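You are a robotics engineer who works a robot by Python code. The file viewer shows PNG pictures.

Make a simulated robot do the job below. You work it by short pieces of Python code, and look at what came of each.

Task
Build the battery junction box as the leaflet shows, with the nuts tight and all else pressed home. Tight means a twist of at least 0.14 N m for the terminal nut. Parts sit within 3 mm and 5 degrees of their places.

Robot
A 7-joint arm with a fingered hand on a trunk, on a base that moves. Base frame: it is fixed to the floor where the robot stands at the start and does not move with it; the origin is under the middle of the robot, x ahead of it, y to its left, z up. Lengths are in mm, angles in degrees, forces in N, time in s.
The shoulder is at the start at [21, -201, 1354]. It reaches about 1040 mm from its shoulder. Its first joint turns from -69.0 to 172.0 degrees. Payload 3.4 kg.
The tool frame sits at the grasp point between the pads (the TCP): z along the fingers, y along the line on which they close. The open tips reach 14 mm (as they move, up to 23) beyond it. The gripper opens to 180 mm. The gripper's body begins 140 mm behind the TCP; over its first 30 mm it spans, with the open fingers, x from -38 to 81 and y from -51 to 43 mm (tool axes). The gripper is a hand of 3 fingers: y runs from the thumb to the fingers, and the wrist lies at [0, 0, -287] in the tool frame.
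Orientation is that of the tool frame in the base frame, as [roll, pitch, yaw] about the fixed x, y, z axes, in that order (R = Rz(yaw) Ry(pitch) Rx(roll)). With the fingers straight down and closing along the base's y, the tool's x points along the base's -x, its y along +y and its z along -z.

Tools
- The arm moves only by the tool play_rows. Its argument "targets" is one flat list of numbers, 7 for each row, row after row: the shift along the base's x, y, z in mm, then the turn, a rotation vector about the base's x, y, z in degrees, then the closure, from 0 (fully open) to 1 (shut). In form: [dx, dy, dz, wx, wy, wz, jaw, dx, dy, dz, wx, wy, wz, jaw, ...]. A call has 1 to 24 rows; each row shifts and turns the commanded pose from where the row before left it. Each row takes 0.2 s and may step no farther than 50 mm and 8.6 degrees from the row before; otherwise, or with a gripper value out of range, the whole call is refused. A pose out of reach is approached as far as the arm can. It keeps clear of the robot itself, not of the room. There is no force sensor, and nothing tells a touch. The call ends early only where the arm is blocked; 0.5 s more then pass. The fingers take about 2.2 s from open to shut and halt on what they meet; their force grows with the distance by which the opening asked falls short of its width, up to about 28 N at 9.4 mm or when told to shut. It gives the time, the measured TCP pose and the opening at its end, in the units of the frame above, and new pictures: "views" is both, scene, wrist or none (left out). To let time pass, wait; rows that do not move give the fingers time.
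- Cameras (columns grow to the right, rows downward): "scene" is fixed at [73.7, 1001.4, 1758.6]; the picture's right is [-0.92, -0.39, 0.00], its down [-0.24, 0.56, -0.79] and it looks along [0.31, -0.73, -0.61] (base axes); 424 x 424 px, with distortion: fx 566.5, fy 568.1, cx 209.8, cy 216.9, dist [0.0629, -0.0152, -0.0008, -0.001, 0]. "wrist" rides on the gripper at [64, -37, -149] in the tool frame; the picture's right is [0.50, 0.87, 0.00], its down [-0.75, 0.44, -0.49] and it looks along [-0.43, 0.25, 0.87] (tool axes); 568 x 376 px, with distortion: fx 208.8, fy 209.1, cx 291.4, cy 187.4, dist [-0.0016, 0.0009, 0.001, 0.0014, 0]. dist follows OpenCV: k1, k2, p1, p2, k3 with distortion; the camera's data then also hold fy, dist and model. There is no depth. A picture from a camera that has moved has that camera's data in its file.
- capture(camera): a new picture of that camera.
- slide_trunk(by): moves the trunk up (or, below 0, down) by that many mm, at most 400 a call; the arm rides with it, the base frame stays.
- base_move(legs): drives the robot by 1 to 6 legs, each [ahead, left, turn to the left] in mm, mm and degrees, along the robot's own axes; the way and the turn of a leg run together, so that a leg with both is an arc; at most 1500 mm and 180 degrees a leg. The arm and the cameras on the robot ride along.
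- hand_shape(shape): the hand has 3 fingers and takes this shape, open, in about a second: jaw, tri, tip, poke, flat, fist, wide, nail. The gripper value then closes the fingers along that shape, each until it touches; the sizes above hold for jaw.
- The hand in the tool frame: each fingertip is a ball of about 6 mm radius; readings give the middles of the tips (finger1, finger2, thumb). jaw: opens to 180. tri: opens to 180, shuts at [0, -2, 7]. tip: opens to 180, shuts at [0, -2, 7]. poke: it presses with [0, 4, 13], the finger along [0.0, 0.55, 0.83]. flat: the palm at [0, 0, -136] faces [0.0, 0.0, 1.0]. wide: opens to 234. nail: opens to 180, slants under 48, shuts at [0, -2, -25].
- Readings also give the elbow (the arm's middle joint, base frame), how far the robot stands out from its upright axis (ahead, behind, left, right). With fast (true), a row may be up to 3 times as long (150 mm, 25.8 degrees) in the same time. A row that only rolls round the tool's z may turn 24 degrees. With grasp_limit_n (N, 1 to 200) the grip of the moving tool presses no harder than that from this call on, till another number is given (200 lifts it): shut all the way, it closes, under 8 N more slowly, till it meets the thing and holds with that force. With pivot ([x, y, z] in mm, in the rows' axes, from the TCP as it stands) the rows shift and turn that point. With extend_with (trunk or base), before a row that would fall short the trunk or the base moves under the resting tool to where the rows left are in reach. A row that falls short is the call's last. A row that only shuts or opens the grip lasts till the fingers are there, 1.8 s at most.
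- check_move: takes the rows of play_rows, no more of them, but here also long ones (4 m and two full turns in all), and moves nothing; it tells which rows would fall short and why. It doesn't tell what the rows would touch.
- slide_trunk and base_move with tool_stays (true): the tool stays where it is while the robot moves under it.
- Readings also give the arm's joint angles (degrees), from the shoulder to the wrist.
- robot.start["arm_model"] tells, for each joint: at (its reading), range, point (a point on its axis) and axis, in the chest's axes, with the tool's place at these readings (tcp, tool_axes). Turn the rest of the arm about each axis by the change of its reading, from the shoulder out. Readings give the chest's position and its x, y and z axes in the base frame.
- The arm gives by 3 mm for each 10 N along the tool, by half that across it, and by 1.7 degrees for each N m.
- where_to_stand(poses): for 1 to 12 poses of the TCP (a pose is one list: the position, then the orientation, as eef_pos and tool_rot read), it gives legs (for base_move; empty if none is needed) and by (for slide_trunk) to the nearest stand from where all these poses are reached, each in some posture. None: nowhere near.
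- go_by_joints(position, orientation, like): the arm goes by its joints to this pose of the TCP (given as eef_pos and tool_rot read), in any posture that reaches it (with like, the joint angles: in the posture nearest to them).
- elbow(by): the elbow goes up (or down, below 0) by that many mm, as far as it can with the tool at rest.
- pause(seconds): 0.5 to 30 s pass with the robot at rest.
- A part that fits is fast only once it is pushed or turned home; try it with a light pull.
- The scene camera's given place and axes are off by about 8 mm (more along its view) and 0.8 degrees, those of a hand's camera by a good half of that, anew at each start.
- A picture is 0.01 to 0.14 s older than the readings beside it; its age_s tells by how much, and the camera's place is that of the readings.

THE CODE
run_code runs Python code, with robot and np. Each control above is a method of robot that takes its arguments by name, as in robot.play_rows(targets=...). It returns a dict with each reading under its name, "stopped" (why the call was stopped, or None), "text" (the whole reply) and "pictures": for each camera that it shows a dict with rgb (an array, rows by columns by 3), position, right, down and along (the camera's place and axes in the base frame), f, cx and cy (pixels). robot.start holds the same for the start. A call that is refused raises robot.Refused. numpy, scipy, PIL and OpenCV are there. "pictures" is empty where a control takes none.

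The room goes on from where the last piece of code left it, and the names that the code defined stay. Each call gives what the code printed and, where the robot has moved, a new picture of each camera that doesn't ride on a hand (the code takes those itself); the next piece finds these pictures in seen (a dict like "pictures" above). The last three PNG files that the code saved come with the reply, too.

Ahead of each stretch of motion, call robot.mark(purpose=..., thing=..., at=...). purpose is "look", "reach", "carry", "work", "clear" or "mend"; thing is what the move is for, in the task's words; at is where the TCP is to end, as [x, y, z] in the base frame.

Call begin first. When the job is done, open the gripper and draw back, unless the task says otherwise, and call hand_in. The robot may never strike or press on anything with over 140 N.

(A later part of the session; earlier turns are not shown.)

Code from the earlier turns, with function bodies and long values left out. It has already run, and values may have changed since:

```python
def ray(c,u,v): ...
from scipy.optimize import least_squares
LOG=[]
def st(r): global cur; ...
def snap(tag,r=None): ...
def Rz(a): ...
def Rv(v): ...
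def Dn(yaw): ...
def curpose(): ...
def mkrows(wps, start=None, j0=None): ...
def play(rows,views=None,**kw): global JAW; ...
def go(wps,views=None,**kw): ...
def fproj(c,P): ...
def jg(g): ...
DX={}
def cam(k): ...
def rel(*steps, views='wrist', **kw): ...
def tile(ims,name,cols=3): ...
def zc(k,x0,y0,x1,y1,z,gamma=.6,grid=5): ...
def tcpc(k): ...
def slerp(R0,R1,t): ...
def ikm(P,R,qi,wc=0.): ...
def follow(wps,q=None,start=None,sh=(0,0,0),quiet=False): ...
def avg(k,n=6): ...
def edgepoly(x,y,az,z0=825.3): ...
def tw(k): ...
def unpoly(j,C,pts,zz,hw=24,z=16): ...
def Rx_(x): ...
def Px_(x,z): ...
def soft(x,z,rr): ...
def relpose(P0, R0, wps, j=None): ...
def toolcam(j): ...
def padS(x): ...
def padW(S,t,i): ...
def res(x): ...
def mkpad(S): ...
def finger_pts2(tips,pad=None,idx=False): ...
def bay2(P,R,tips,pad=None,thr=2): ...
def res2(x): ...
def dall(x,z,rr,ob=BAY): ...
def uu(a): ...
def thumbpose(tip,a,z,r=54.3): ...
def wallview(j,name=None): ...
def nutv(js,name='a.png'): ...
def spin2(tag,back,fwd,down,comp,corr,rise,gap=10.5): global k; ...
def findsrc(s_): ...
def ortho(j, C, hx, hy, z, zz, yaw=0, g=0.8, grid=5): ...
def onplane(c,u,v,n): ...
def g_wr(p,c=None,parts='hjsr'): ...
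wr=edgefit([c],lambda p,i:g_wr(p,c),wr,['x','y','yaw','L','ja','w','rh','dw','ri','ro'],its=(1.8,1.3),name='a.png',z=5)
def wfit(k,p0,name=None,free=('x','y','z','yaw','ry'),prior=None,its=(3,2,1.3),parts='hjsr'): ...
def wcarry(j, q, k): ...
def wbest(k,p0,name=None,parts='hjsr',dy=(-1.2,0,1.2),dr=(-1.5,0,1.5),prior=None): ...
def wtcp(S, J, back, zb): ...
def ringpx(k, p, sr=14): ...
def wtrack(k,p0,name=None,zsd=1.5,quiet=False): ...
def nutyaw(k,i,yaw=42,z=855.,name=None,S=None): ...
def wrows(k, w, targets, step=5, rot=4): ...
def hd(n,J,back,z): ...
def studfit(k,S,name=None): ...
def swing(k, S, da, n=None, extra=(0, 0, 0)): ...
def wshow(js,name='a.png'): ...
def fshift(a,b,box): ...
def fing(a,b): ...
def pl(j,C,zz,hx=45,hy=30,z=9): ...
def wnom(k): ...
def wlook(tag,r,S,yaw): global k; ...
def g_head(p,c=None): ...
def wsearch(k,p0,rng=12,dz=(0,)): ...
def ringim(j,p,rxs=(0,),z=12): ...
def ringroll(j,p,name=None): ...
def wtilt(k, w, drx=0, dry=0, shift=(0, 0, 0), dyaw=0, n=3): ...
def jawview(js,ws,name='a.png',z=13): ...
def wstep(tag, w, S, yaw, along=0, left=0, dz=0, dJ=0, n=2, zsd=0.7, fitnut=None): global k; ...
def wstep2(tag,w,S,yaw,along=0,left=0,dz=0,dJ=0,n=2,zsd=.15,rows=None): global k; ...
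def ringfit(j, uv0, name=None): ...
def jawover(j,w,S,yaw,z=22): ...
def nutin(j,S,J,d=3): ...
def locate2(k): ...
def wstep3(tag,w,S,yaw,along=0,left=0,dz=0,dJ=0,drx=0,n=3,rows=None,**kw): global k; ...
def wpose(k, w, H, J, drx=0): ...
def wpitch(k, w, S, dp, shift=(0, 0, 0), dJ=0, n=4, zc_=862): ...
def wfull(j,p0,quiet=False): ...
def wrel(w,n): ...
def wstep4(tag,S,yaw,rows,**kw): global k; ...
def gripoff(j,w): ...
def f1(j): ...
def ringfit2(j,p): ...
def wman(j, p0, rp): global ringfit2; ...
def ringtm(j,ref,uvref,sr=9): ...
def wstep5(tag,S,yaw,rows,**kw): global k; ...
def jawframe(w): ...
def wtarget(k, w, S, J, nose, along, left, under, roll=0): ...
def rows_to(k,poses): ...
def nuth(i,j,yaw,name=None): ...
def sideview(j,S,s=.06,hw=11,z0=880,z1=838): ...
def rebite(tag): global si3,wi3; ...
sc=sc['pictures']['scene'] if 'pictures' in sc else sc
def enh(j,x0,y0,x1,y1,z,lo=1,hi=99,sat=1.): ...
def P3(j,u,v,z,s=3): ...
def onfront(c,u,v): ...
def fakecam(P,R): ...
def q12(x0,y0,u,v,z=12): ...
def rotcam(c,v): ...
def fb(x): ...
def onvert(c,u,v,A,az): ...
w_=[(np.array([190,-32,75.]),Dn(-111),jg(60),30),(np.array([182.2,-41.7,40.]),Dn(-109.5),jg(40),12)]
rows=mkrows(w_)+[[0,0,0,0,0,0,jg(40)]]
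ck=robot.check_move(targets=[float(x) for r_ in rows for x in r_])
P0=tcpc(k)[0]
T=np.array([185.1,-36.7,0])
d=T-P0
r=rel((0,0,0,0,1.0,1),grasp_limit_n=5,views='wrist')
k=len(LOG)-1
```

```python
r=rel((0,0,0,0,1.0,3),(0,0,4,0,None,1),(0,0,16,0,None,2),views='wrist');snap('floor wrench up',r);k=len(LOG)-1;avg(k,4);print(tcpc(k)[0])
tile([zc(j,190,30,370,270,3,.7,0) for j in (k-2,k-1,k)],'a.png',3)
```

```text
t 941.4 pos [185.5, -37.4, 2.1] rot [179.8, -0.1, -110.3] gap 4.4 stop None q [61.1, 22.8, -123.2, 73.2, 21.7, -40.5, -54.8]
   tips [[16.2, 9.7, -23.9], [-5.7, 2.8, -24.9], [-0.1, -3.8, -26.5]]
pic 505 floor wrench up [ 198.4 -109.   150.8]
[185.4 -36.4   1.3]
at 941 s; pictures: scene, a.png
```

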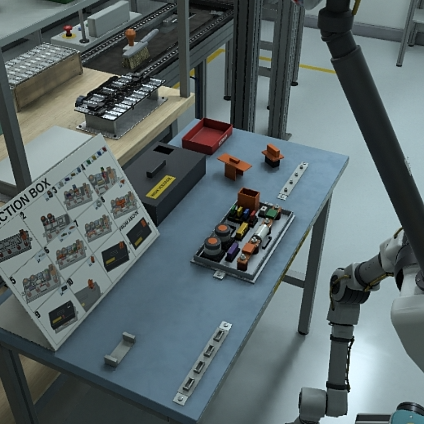

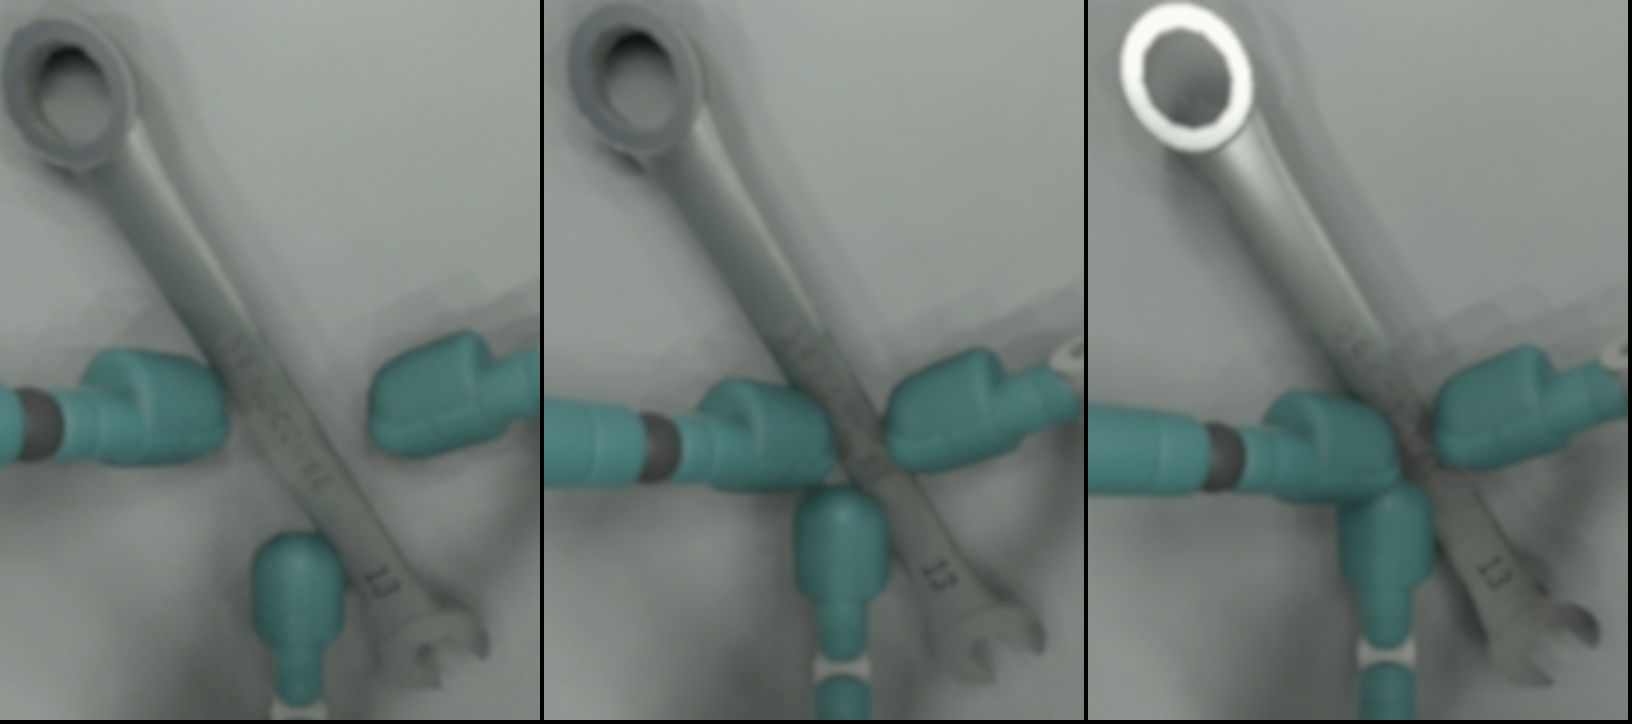

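```python
w_=[(np.array([185,-45,40.]),Dn(-118),None,20),(np.array([172,-130,330.]),Dn(-176),None,42)]
rows=mkrows(w_);ck=robot.check_move(targets=[float(x) for r_ in rows for x in r_]);print(ck['text'][:300])
robot.mark(purpose="mend",thing="wrench",at=[172,-130,807])
r=play(rows)
if r['finger_gap']>3:
    r=robot.slide_trunk(by=400);st(r);print(r['text'][-600:])
```

```text
every row is in reach
fingertips at the last pose, as now bent (base frame): [[156.0, -121.0, 353.0], [178.0, -126.0, 354.0], [173.0, -133.0, 355.0]]
t 943.9 pos [174.0, -129.6, 327.6] rot [179.9, -0.1, -176.1] gap 4.5 stop None q [64.7, 64.1, -104.2, 141.1, 21.5, -75.3, -2.7]
   tips [[16.2, 9.7, -23.9], [-5.7, 2.8, -24.9], [-0.1, -3.8, -26.5]]
t 949.2 pos [172.6, -129.1, 728.4] rot [-179.9, -0.3, -176.2] gap 4.5 stop None q [36.7, 55.1, -84.0, 125.1, 42.2, -77.5, -19.5]
   tips [[16.2, 9.7, -23.9], [-5.7, 2.8, -24.9], [-0.1, -3.8, -26.5]]
time: 949.2
eef_pos: [172.6, -129.1, 728.4]
tool_rot: [-179.9, -0.3, -176.2]
finger_gap: 4.5
shape: nail
fingertips: [[16.2, 9.7, -23.9], [-5.7, 2.8, -24.9], [-0.1, -3.8, -26.5]]
joint angles: [36.7, 55.1, -84.0, 125.1, 42.2, -77.5, -19.5]
elbow: [-6.2, -428.8, 1116.7]
trunk travel left (down, up): [-423.0, 119.0]
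robot x, y, heading: [-178.9, 68.5, 0.3]
stands out: [424.0, 287.0, 268.0, 574.0]
chest position: [-172.7, 62.3, 1315.9]
chest axes: [[0.9999, 0.0064, -0.0109], [-0.0064, 1.0, 0.0045], [0.011, -0.0044, 0.9999]]
at 949 s; pictures: scene
```

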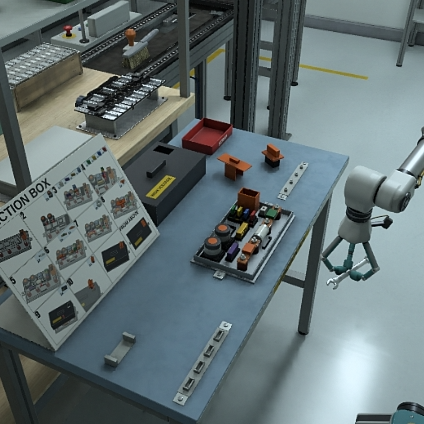

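```python
w_=[(np.array([180,-200,850.]),Dn(-215),None,36),(np.array([325,-260,855.]),Dn(-242.5),None,36)]
follow([('a',*w_[0][:2]),('b',*w_[1][:2]),('lay',np.array([327,-262,802.]),Dn(-242.5))])
robot.mark(purpose="mend",thing="wrench",at=[327,-262,802])
r=go(w_,'wrist');snap('wrench over edge',r);k=len(LOG)-1;avg(k,4);print(tcpc(k)[0])
zc(k,0,0,568,376,3,.7,0).save('a.png');ortho(k,(350,-262),120,70,6,819.5,yaw=0).save('b.png')
```

```text
a            [ 40.  71. -71. 138.  58. -82.  12.] err 0.0
  b            [ 48.  61. -65. 111.  68. -85.  20.] err 0.0
  lay          [ 45.  59. -67. 106.  64. -80.  18.] err 0.0
t 952.3 pos [326.4, -261.7, 853.2] rot [-179.7, 0.2, 117.4] gap 4.5 stop None q [47.9, 60.2, -64.2, 111.8, 66.6, -86.6, 20.6]
   tips [[16.2, 9.7, -23.9], [-5.7, 2.8, -24.9], [-0.1, -3.8, -26.5]]
pic 506 wrench over edge [ 264.2 -219.9 1003. ]
[ 325.8 -260.4  853.5]
at 952 s; pictures: scene, a.png, b.png
```

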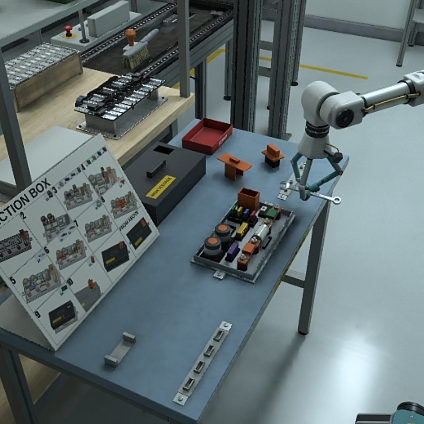

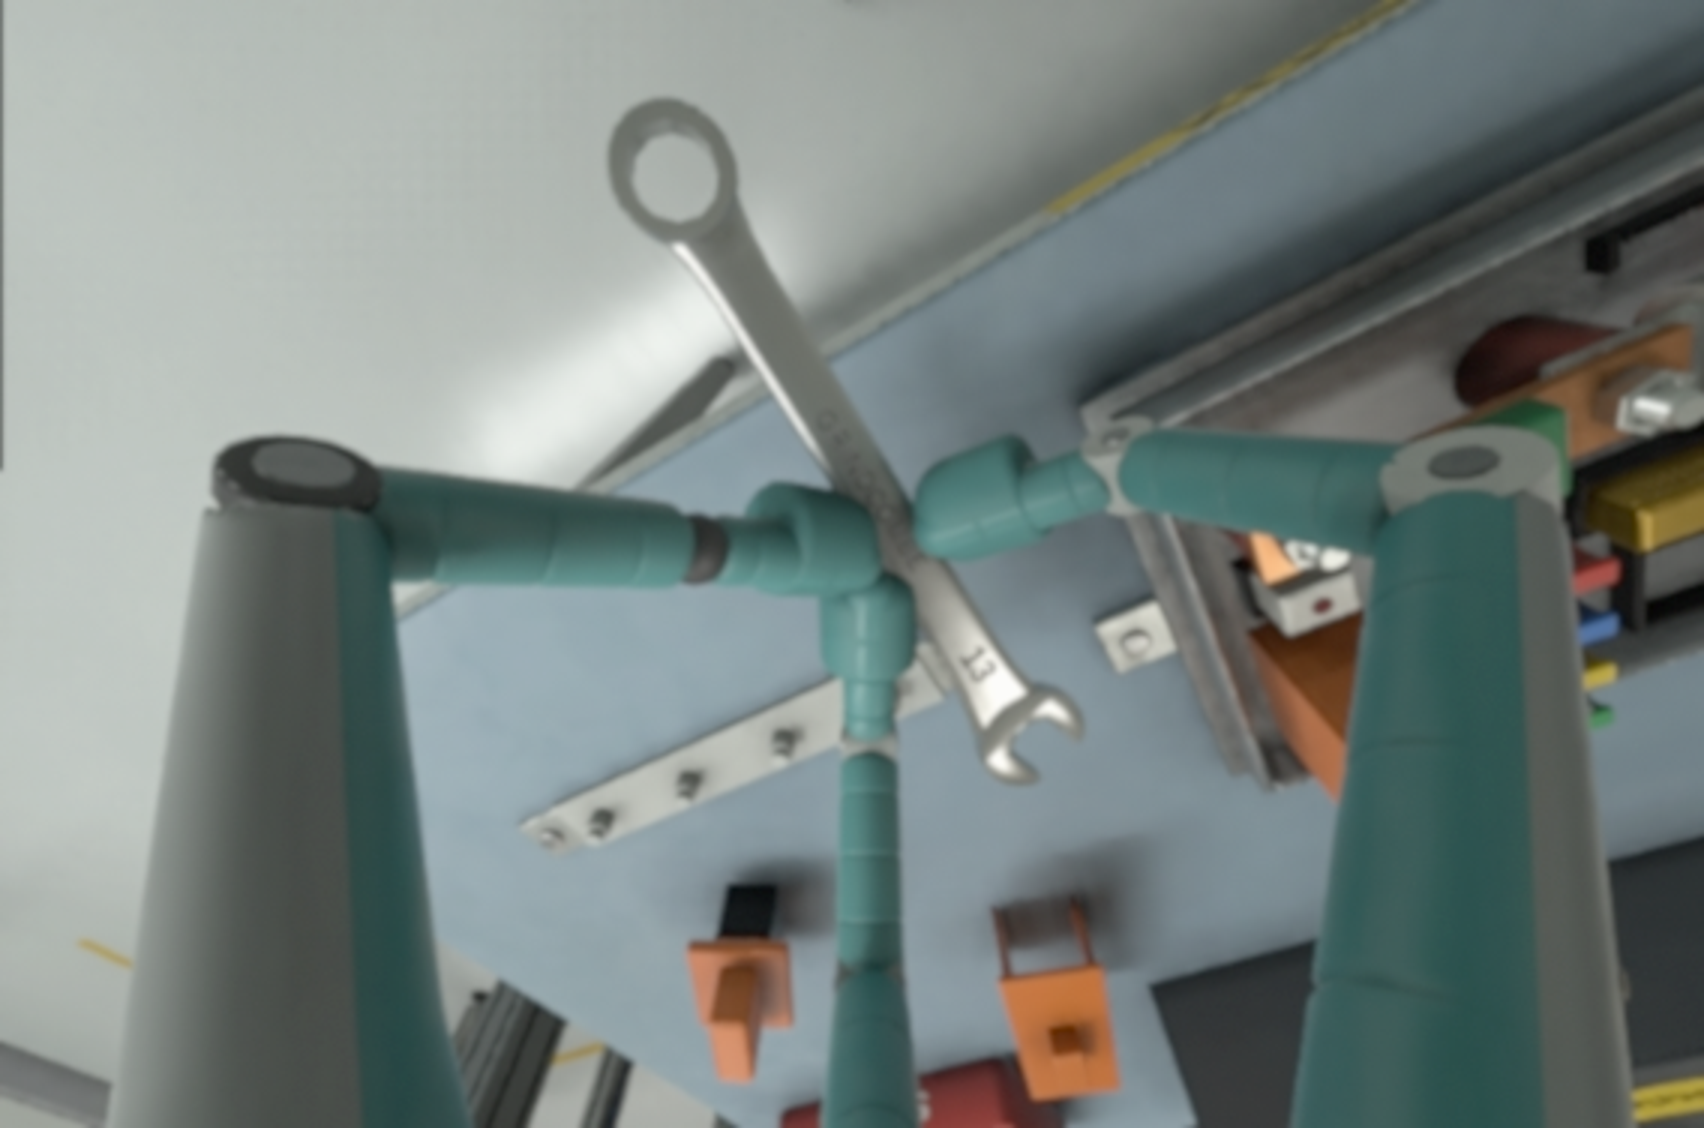

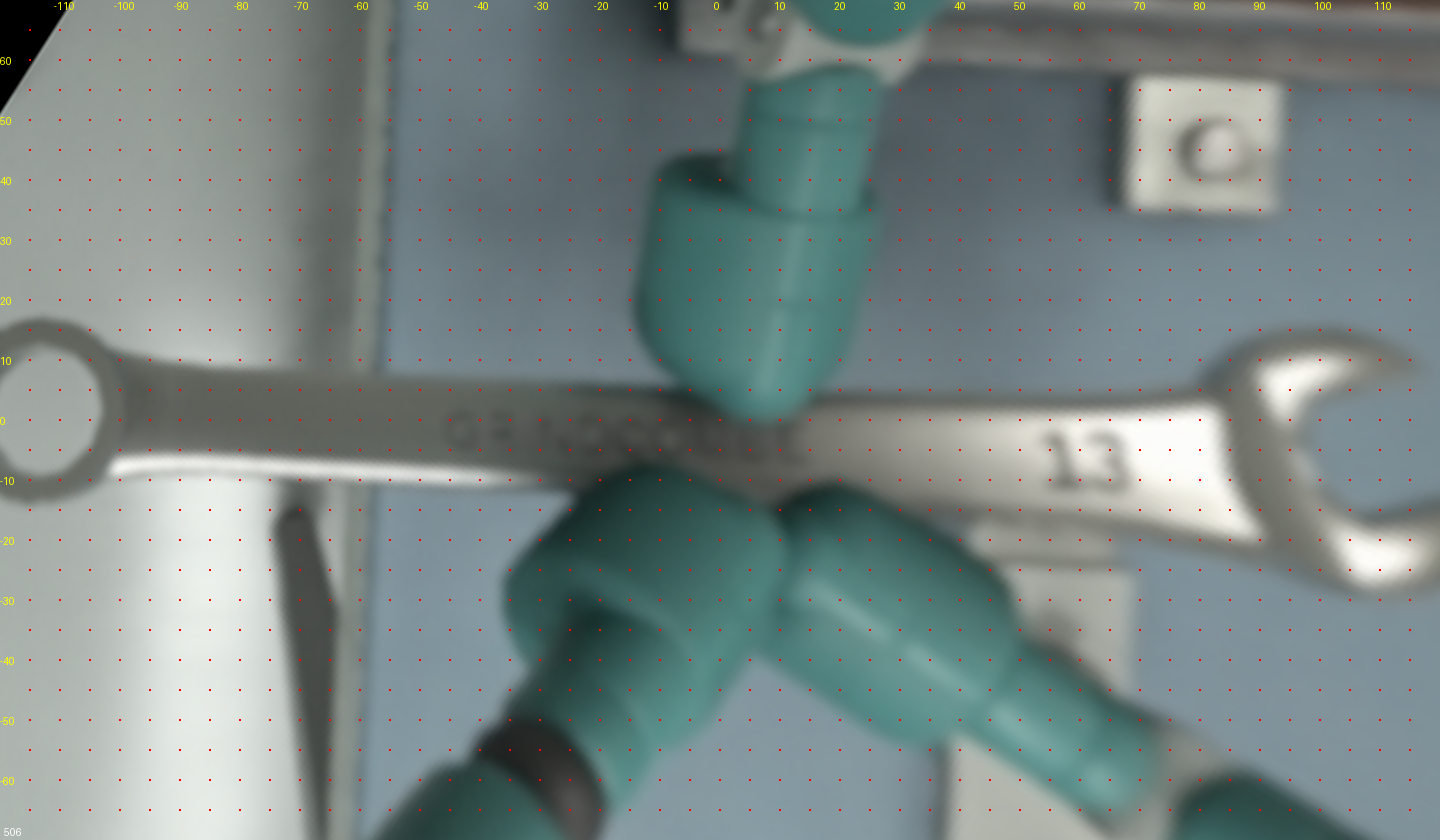

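```python
locate2(k);P0=tcpc(k)[0];print(P0,DX.get(k))
d=np.array([324.5,-252,801.8])-P0
r=rel((d[0],d[1],d[2]+14,0,None,3),(0,0,-14,0,None,4),views='wrist');snap('wrench on edge',r);k=len(LOG)-1;print(tcpc(k)[0])
r=rel((0,0,0,0,jg(14),2),(0,0,0,0,jg(30),3),views='wrist');snap('wrench on edge open',r);k=len(LOG)-1;avg(k,3)
tile([zc(j,190,20,390,270,4,.7,0) for j in (k-1,k)],'a.png',2)
```

```text
[ 325.8 -260.4  853.5] None
t 954.1 pos [322.9, -251.2, 805.7] rot [-179.7, 0.2, 117.4] gap 4.9 stop None q [44.3, 57.6, -66.1, 108.4, 62.3, -82.4, 20.6]
   tips [[16.2, 9.7, -23.9], [-5.7, 2.8, -24.9], [-0.1, -3.8, -26.5]]
pic 507 wrench on edge [ 260.8 -210.7  953.4]
[ 322.4 -251.2  803.9]
t 955.7 pos [321.7, -252.7, 803.3] rot [-179.7, 0.2, 117.4] gap 30.2 stop None q [44.2, 57.6, -66.1, 108.3, 62.2, -82.3, 20.6]
   tips [[18.9, 10.9, -24.8], [-19.7, 10.8, -25.9], [0.4, -20.6, -25.2]]
pic 508 wrench on edge open [ 261.  -210.1  953.7]
at 956 s; pictures: scene, a.png
```

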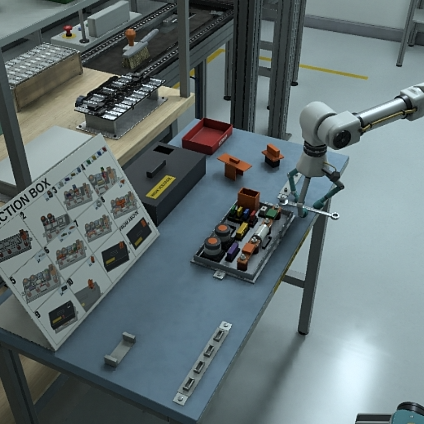

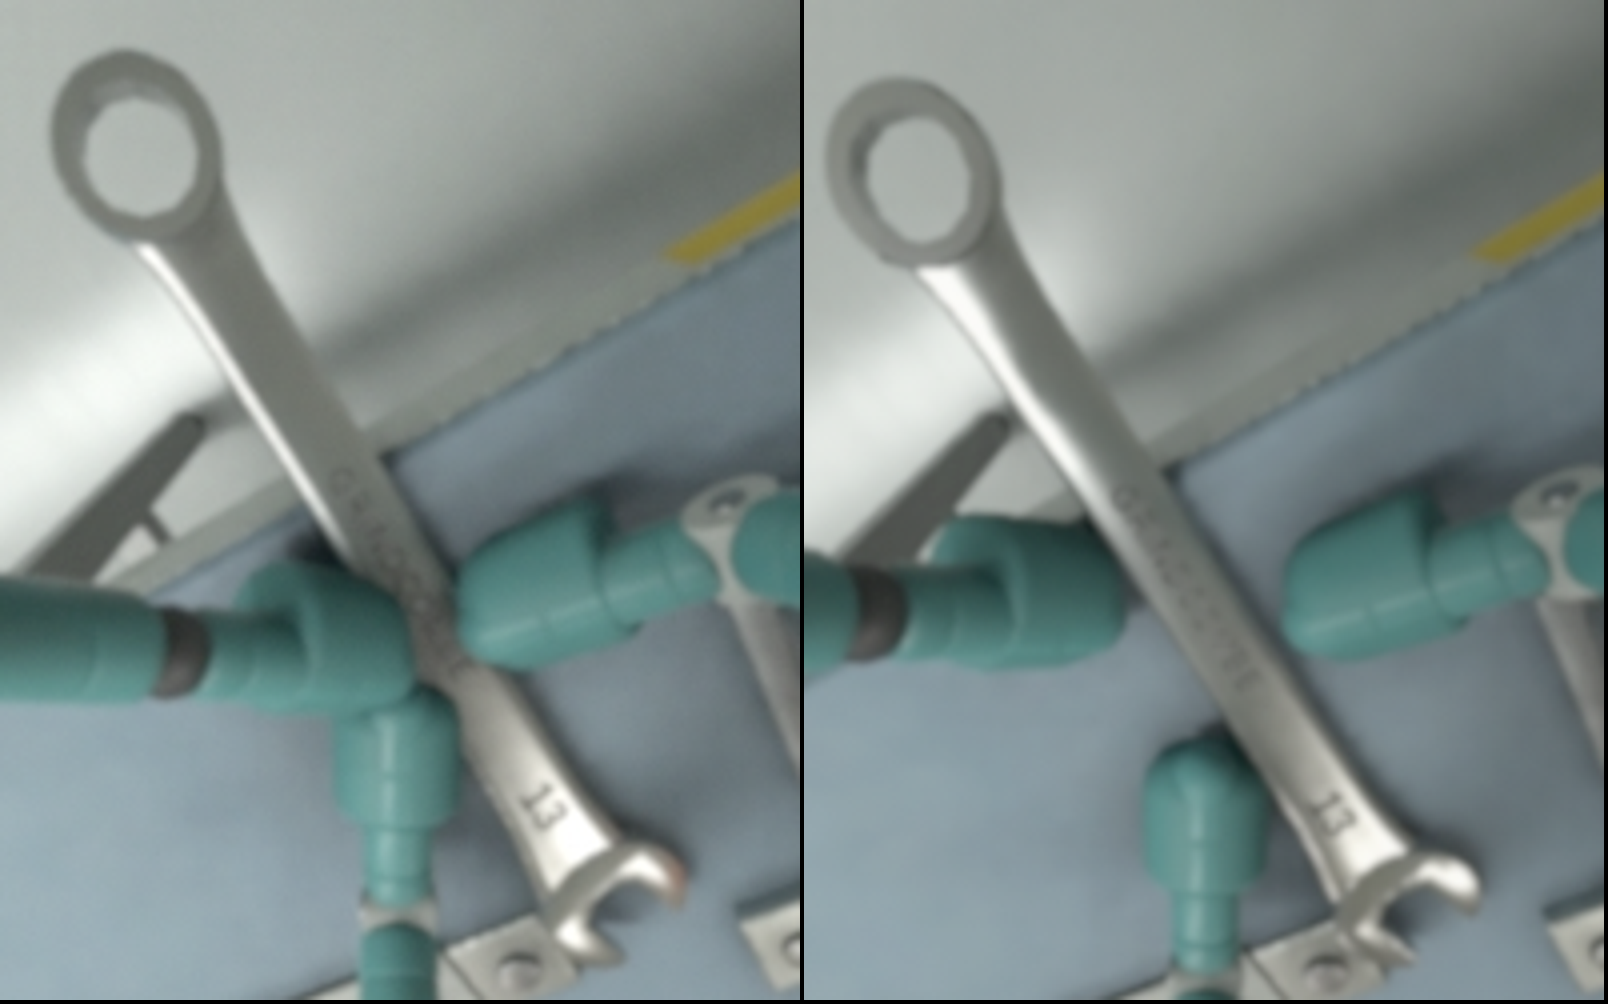

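```python
robot.mark(purpose="mend",thing="wrench",at=[200,-262,825])
r=rel((0,0,6,0,None,1),(-6,0,34,0,None,2),views='wrist');snap('off edge wrench',r);k=len(LOG)-1;avg(k,4);print(tcpc(k)[0])
w0=dict(wr,x=391.,y=-250.,yaw=-3.5,z=819.5);we=wfit(k,w0,'a.png',free=('x','y','yaw','ry'),its=(6,4,2.5,1.5))
ortho(k,(320,-246),100,30,8,826,yaw=0).save('b.png')
def Rhor(az,pitch=0,roll=0):
    # hand pointing at azimuth az, pitched down; roll 0: camera on top, +90: camera on the left
    return Rz(az)@Rv([0,pitch,0])@Rv([-roll,0,0])@Rv([0,-90,0])@Dn(-30)
Rg=Rhor(22);print(Rg.round(2),Rg@np.array([64,-37,0]),Rhor(22,0,90)@np.array([64,-37,0]))
follow([('back',np.array([230,-262,880.]),slerp(curpose()[1],Rg,.4)),('pre',np.array([185,-264,826.]),Rg),('grip',np.array([236,-244,824.]),Rg),('roll',np.array([236,-244,836.]),Rhor(22,0,90))])
```

```text
t 956.9 pos [318.7, -253.0, 843.7] rot [-179.7, 0.2, 117.4] gap 30.2 stop None q [46.1, 59.8, -64.1, 112.9, 65.0, -86.0, 22.0]
   tips [[18.9, 10.9, -24.8], [-19.7, 10.8, -25.9], [0.4, -20.6, -25.2]]
pic 509 off edge wrench [ 255.7 -210.3  992.7]
[ 317.3 -250.8  843.2]
509 x=391.16(0.28) y=-248.25(0.13) yaw=-4.76(0.14) ry=12.01(0.58) med 0.07
   in tool: head [-31.6  66.9  23.4] az 122.1 pitch(up+) -11.9 | TCP [ 317.3 -250.8  843.2]
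[[ 0.2  0.3  0.9]
 [-0.5 -0.8  0.4]
 [ 0.9 -0.5 -0. ]] [-0.   0.  73.9] [-27.7  68.5  -0. ]
  back         [ 30.  93. -62. 120. 119. -32.  12.] err 0.0
  pre          [ 126.  147. -147.  111.  145.  -41.   14.] err 93.3
  grip         [ 131.  147. -147.  113.  137.  -40.   23.] err 118.2
  roll         [ 131.  147. -147.  115.  137.  -39.  -67.] err 117.5
at 957 s; pictures: scene, a.png, b.png
```

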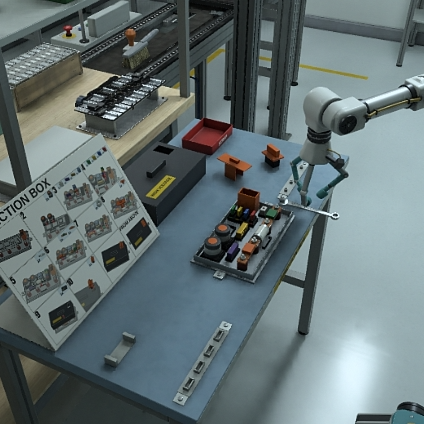

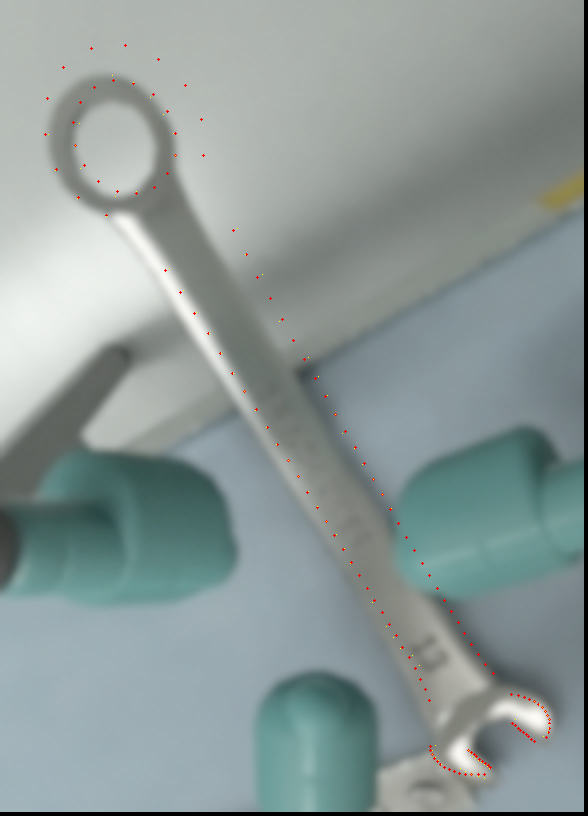

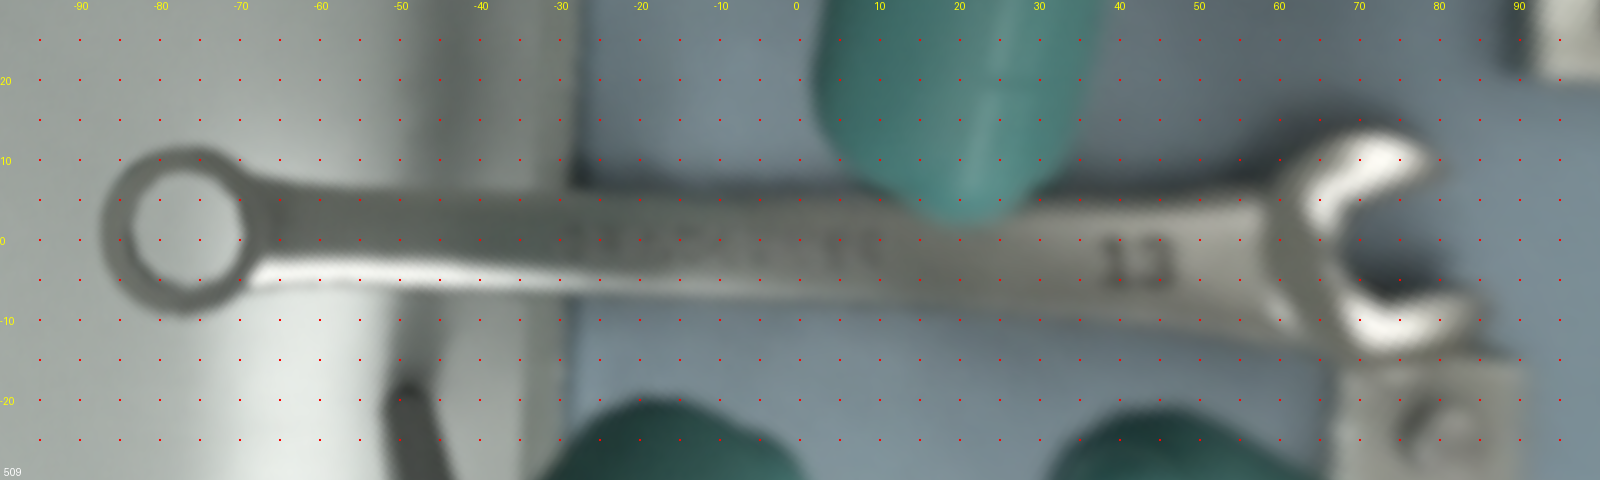

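```python
Rg=Rhor(23.5);RING=np.array([243.5,-244.8,824.]);zg=Rg[:,2]
Pg=RING-7*zg;Ppre=Pg-60*zg
for seed in ([0,20,0,90,0,0,0],[0,30,-30,90,0,0,120],[-20,30,-20,90,30,30,90],[0,30,-30,90,0,0,-120],[20,40,-50,90,120,40,0],[20,40,-50,90,-60,-40,120]):
    q,e=ikm(Pg,Rg,seed);q,e=ikm(Pg,Rg,q);print(q.round(),round(e,1))
R0=curpose()[1]
Rm=Rz(23.5)@Rv([0,-35,0])@Dn(55-23.5)
w_=[(np.array([260,-255,885.]),Rz(23.5)@Rv([0,-8,0])@Dn(85-23.5),0.,45),(np.array([185,-265,870.]),Rz(23.5)@Rv([0,-40,0])@Dn(25-23.5),0,45),(Ppre,Rg,0,45)]
rows=mkrows(w_);print(len(rows));ck=robot.check_move(targets=[float(x) for r_ in rows[:24] for x in r_]);print(ck['text'][:900])
print([k_ for k_ in ck.keys()])
```

```text
[-29.   6.  33. 103. 116. -55.  19.] 0.0
[-36.  40. -13.  97.  21.  38. 125.] 0.0
[-35.  48. -20. 100.  36.  41. 114.] 0.0
[  -6.  -15.   62.   83.  -90.   86. -172.] 7.9
[  2.  69. -77. 104.  73.  64.  92.] 0.0
[-35.  28.  -2.  92.  -6.  40. 146.] 0.0
22
every row is in reach
fingertips at the last pose, as now bent (base frame): [[166.0, -298.0, 835.0], [158.0, -280.0, 802.0], [151.0, -264.0, 834.0]]
['stopped', 'text', 'every row is in reach', 'fingertips at the last pose, as now bent (base frame)', 'pictures']
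at 957 s; pictures: scene
```

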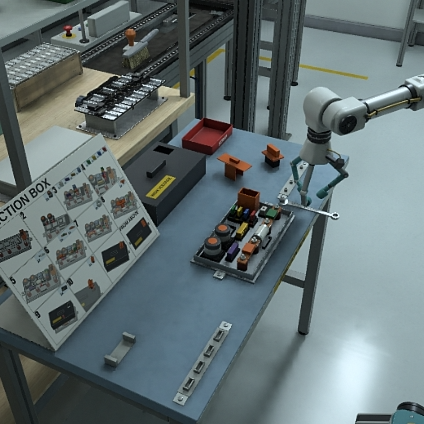

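```python
r=play(rows,None);print(r['elbow'])
r=robot.hand_shape(shape='jaw');st(r);JAW=0
r=rel((*(zg*20),0,jg(60),3),(*(zg*8),0,jg(40),2),views='wrist',grasp_limit_n=15);st(robot.pause(seconds=.5));snap('before ring');k=len(LOG)-1;avg(k,4);print(tcpc(k)[0],Pg)
zc(k,0,0,568,376,3,.7,0).save('a.png');print(fproj(cam(k),np.array([RING+[0,0,4],[392,-248,825.5]])))
```

```text
t 963.6 pos [181.6, -269.8, 823.0] rot [-90.5, -59.9, -66.0] gap 179.6 stop None q [-34.9, 6.5, 36.2, 104.0, 122.5, -57.5, 16.0]
   tips [[84.3, 48.1, 6.7], [-83.1, 48.0, 7.2], [0.0, -97.4, 6.2]]
[-352.0, -198.0, 990.2]
t 964.5 pos [181.7, -269.8, 822.9] rot [-90.5, -59.9, -66.0] gap 179.6 stop None q [-34.9, 6.5, 36.2, 103.9, 122.5, -57.4, 16.1]
   tips [[84.3, 48.1, 6.7], [-83.1, 48.0, 7.2], [0.0, -97.4, 6.2]]
t 966.1 pos [207.4, -259.3, 824.5] rot [-90.5, -59.9, -66.0] gap 73.2 stop None q [-32.8, 6.7, 33.8, 104.7, 120.1, -54.5, 17.5]
   tips [[38.0, 22.1, 6.5], [-40.7, 24.2, 8.2], [0.6, -40.6, 6.8]]
t 967.0 pos [207.4, -259.4, 824.5] rot [-90.5, -59.9, -66.0] gap 41.2 stop None q [-32.8, 6.7, 33.8, 104.7, 120.1, -54.5, 17.5]
   tips [[21.9, 12.7, 6.9], [-22.4, 11.8, 7.2], [0.5, -26.2, 6.8]]
pic 510 before ring [  71.5 -318.1  900. ]
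[ 208.2 -258.3  825.6] [ 237.1 -247.6  824. ]
[[291.1 150.9]
 [332.  120.3]]
at 967 s; pictures: scene, a.png
```

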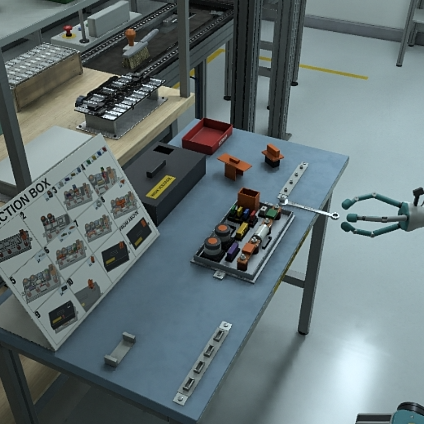

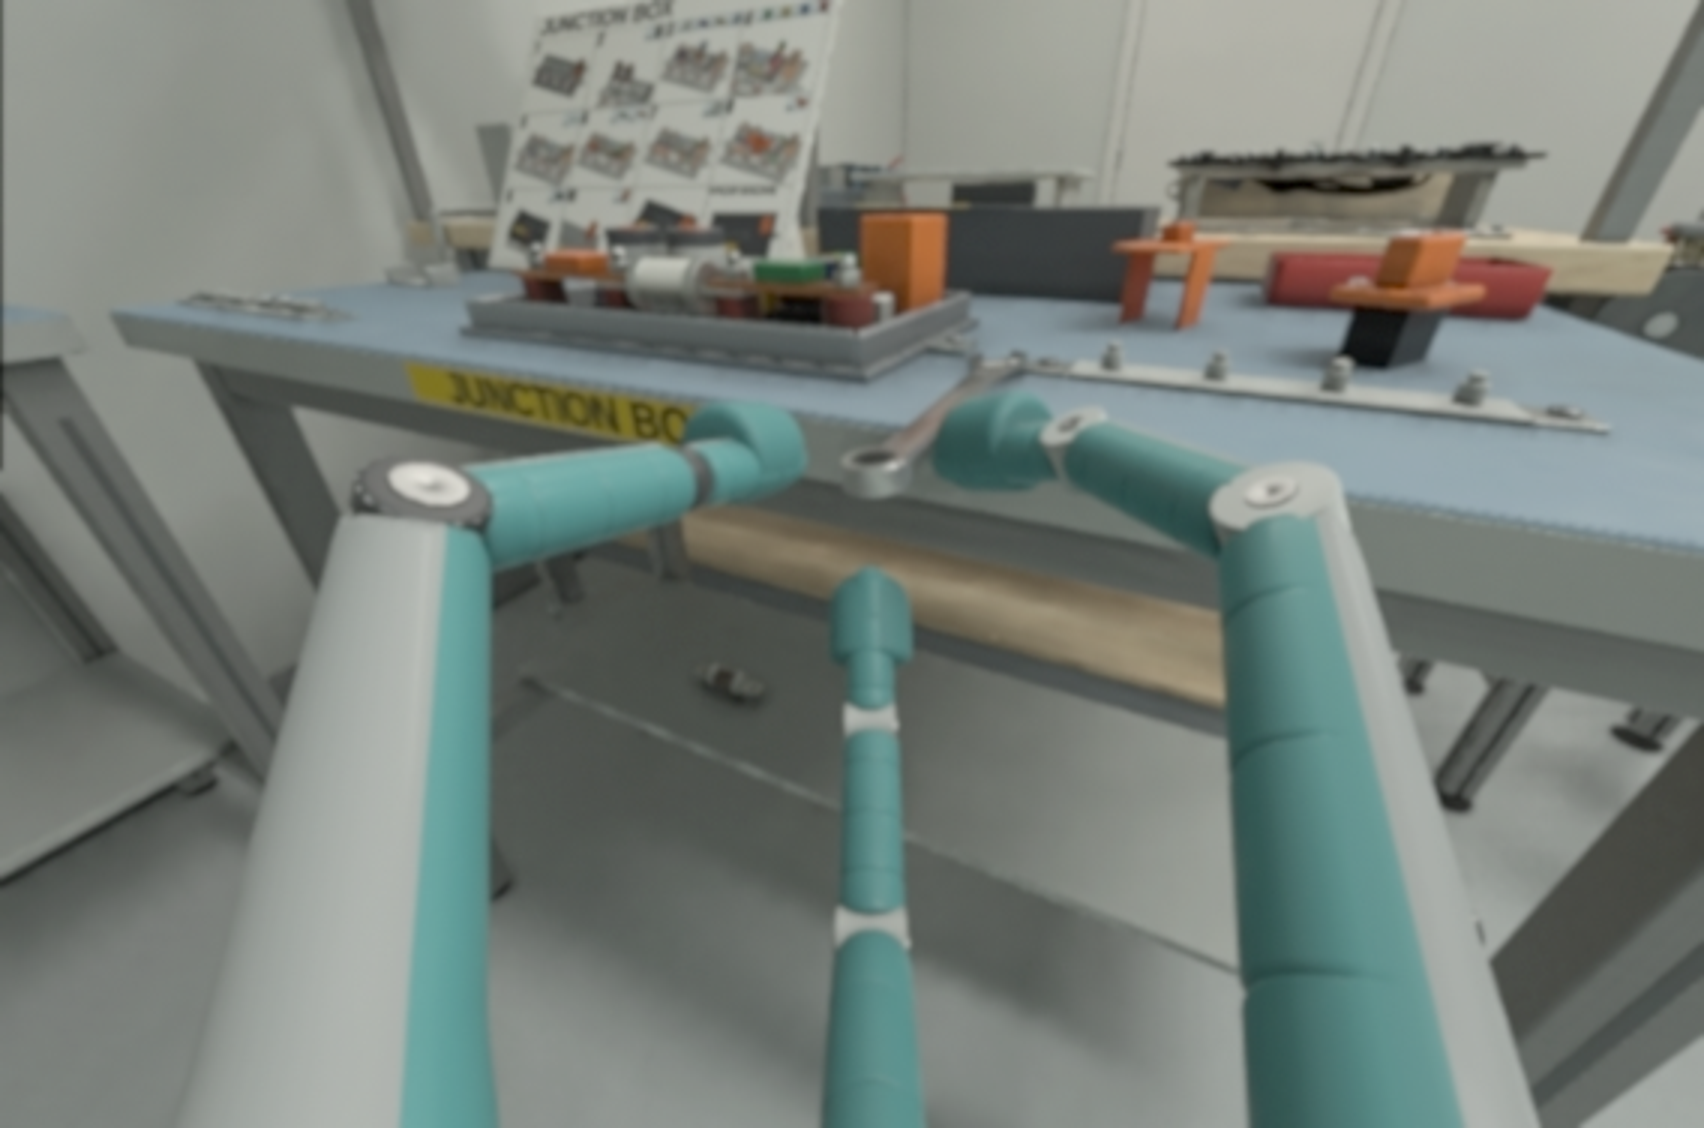

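```python
Pg=RING+[0,0,1.8]-4*zg;d=Pg-tcpc(k)[0];print(d)
r=rel((*d,0,jg(30),3),views='wrist');snap('round ring',r);k=len(LOG)-1;avg(k,3);print(tcpc(k)[0])
tile([zc(k,230,100,360,230,7,.7,0)],'a.png',1)
acc=np.mean([robot.capture(camera='scene')['pictures']['scene']['rgb'].astype('f4') for i in range(5)],0);zc(dict(sc,rgb=acc.astype('u1')),270,180,400,250,12,.8,0).save('b.png')
```

```text
[31.6 11.9  0.2]
t 968.3 pos [237.2, -249.1, 823.0] rot [-90.5, -59.9, -66.0] gap 31.4 stop None q [-29.7, 7.2, 31.1, 104.3, 117.4, -51.6, 19.0]
   tips [[19.0, 11.0, 7.3], [-18.0, 10.5, 6.5], [0.2, -21.6, 7.9]]
pic 511 round ring [ 102.4 -306.6  898.4]
[ 239.1 -246.8  824. ]
at 968 s; pictures: scene, a.png, b.png
```

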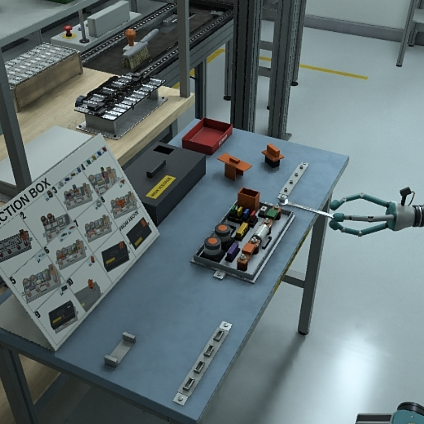

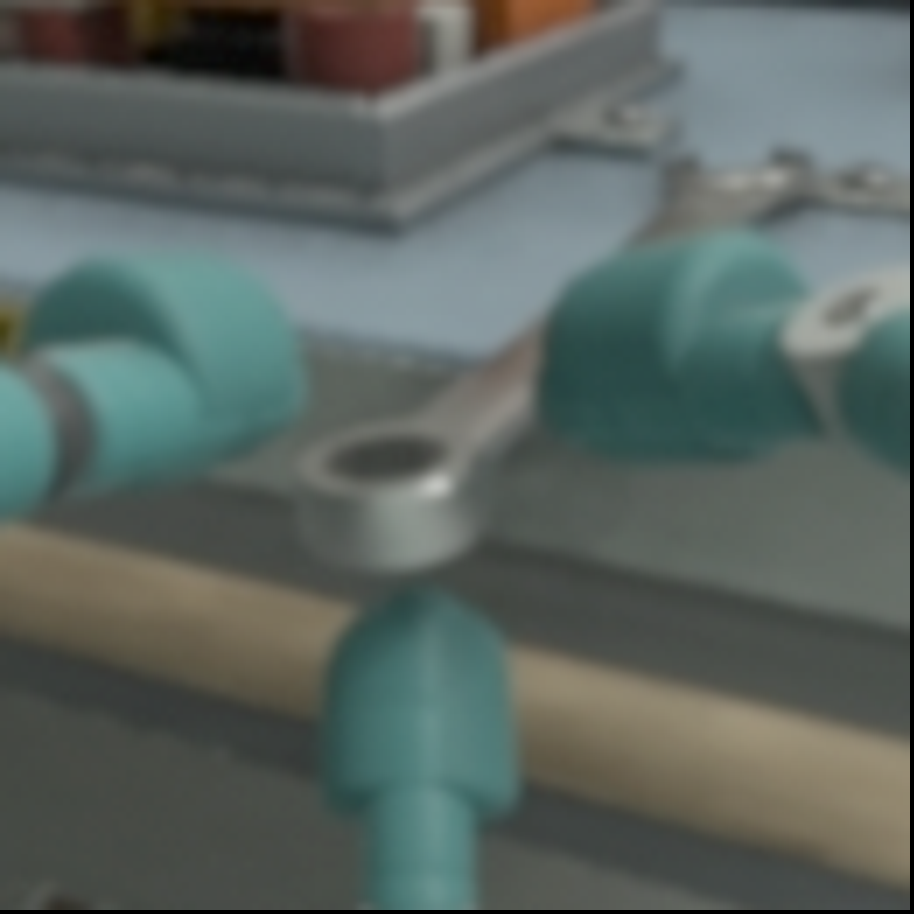

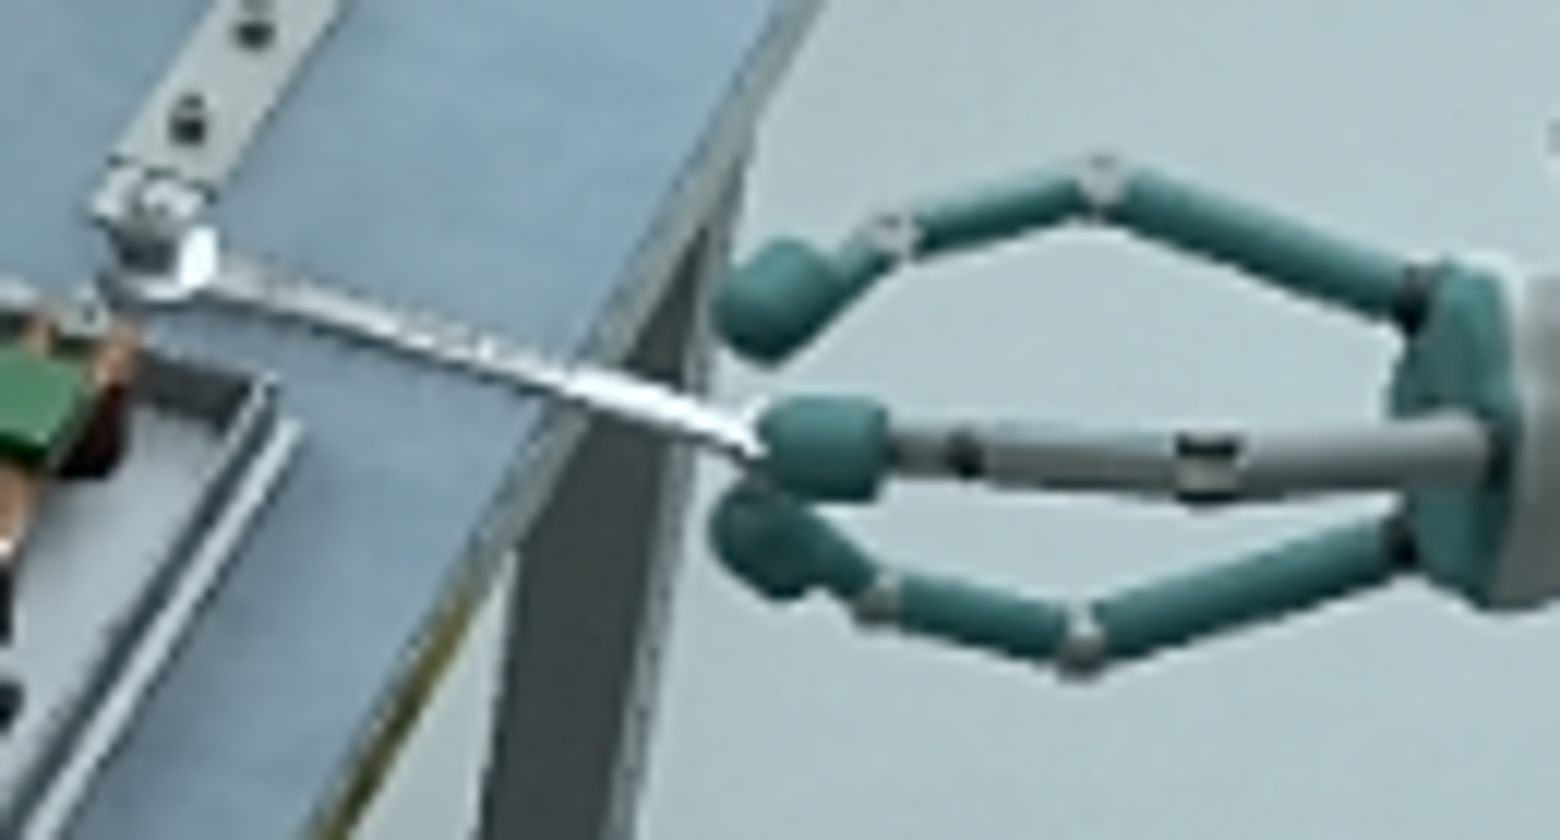

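```python
def tri_(obs):
    def f(x): return np.concatenate([fproj(cam(j),x[None])[0]-uv for j,uv in obs.items()])
    r_=least_squares(f,np.array([243,-245,826.]));return r_.x,r_.fun.round(1)
X,res=tri_({509:fproj(cam(509),np.array([[243.5,-244.8,826]]))[0],510:np.array([291.3,153.]),511:np.array([230+388/7-.5,100+460/7-.5])});print(X,res)
P_,R_=tcpc(k);c=cam(k)
# ring top in picture 511 alone, at the triangulated range
d_=ray(c,230+388/7-.5,100+460/7-.5);Xc=c['position']+d_/np.linalg.norm(d_)*np.linalg.norm(X-c['position']);v=Xc-P_
print('fwd',v@R_[:,2],'left',v@np.r_[uu(114),0],'up',v[2])
```

```text
[ 243.3 -243.8  826.5] [ 0.8 -1.3 -1.4 -0.7  3.   0.3]
fwd 5.086940907947361 left 3.417642684859155 up 2.7543007523179313
at 968 s; pictures: none, as the robot has not moved
```

```python
d=np.r_[uu(114)*3.6+uu(24)*1.5,2.5]
r=rel((*d,0,jg(26),2),(0,0,0,0,1.0,1),(0,0,0,0,1.0,4),views='wrist',grasp_limit_n=12);snap('ring gripped',r);k=len(LOG)-1;avg(k,3);print(tcpc(k)[0])
def scn(x0,y0,x1,y1,z,name='b.png',n=5,g=.8):
    global SCN
    acc=np.mean([robot.capture(camera='scene')['pictures']['scene']['rgb'].astype('f4') for i in range(n)],0);SCN=dict(sc,rgb=acc.astype('u1'));zc(SCN,x0,y0,x1,y1,z,g,0).save(name)
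tile([zc(k,230,100,360,230,7,.7,0)],'a.png',1);scn(270,180,400,250,12)
```

```text
t 970.7 pos [238.1, -243.6, 824.6] rot [-90.8, -59.8, -66.0] gap 0.2 stop None q [-30.2, 7.0, 30.7, 105.4, 117.0, -50.9, 19.6]
   tips [[4.8, 3.5, 7.0], [-9.0, 3.7, 7.9], [-0.3, -2.5, 6.2]]
pic 512 ring gripped [ 103.  -302.9  901.3]
[ 239.8 -243.7  826.5]
at 971 s; pictures: scene, a.png, b.png
```

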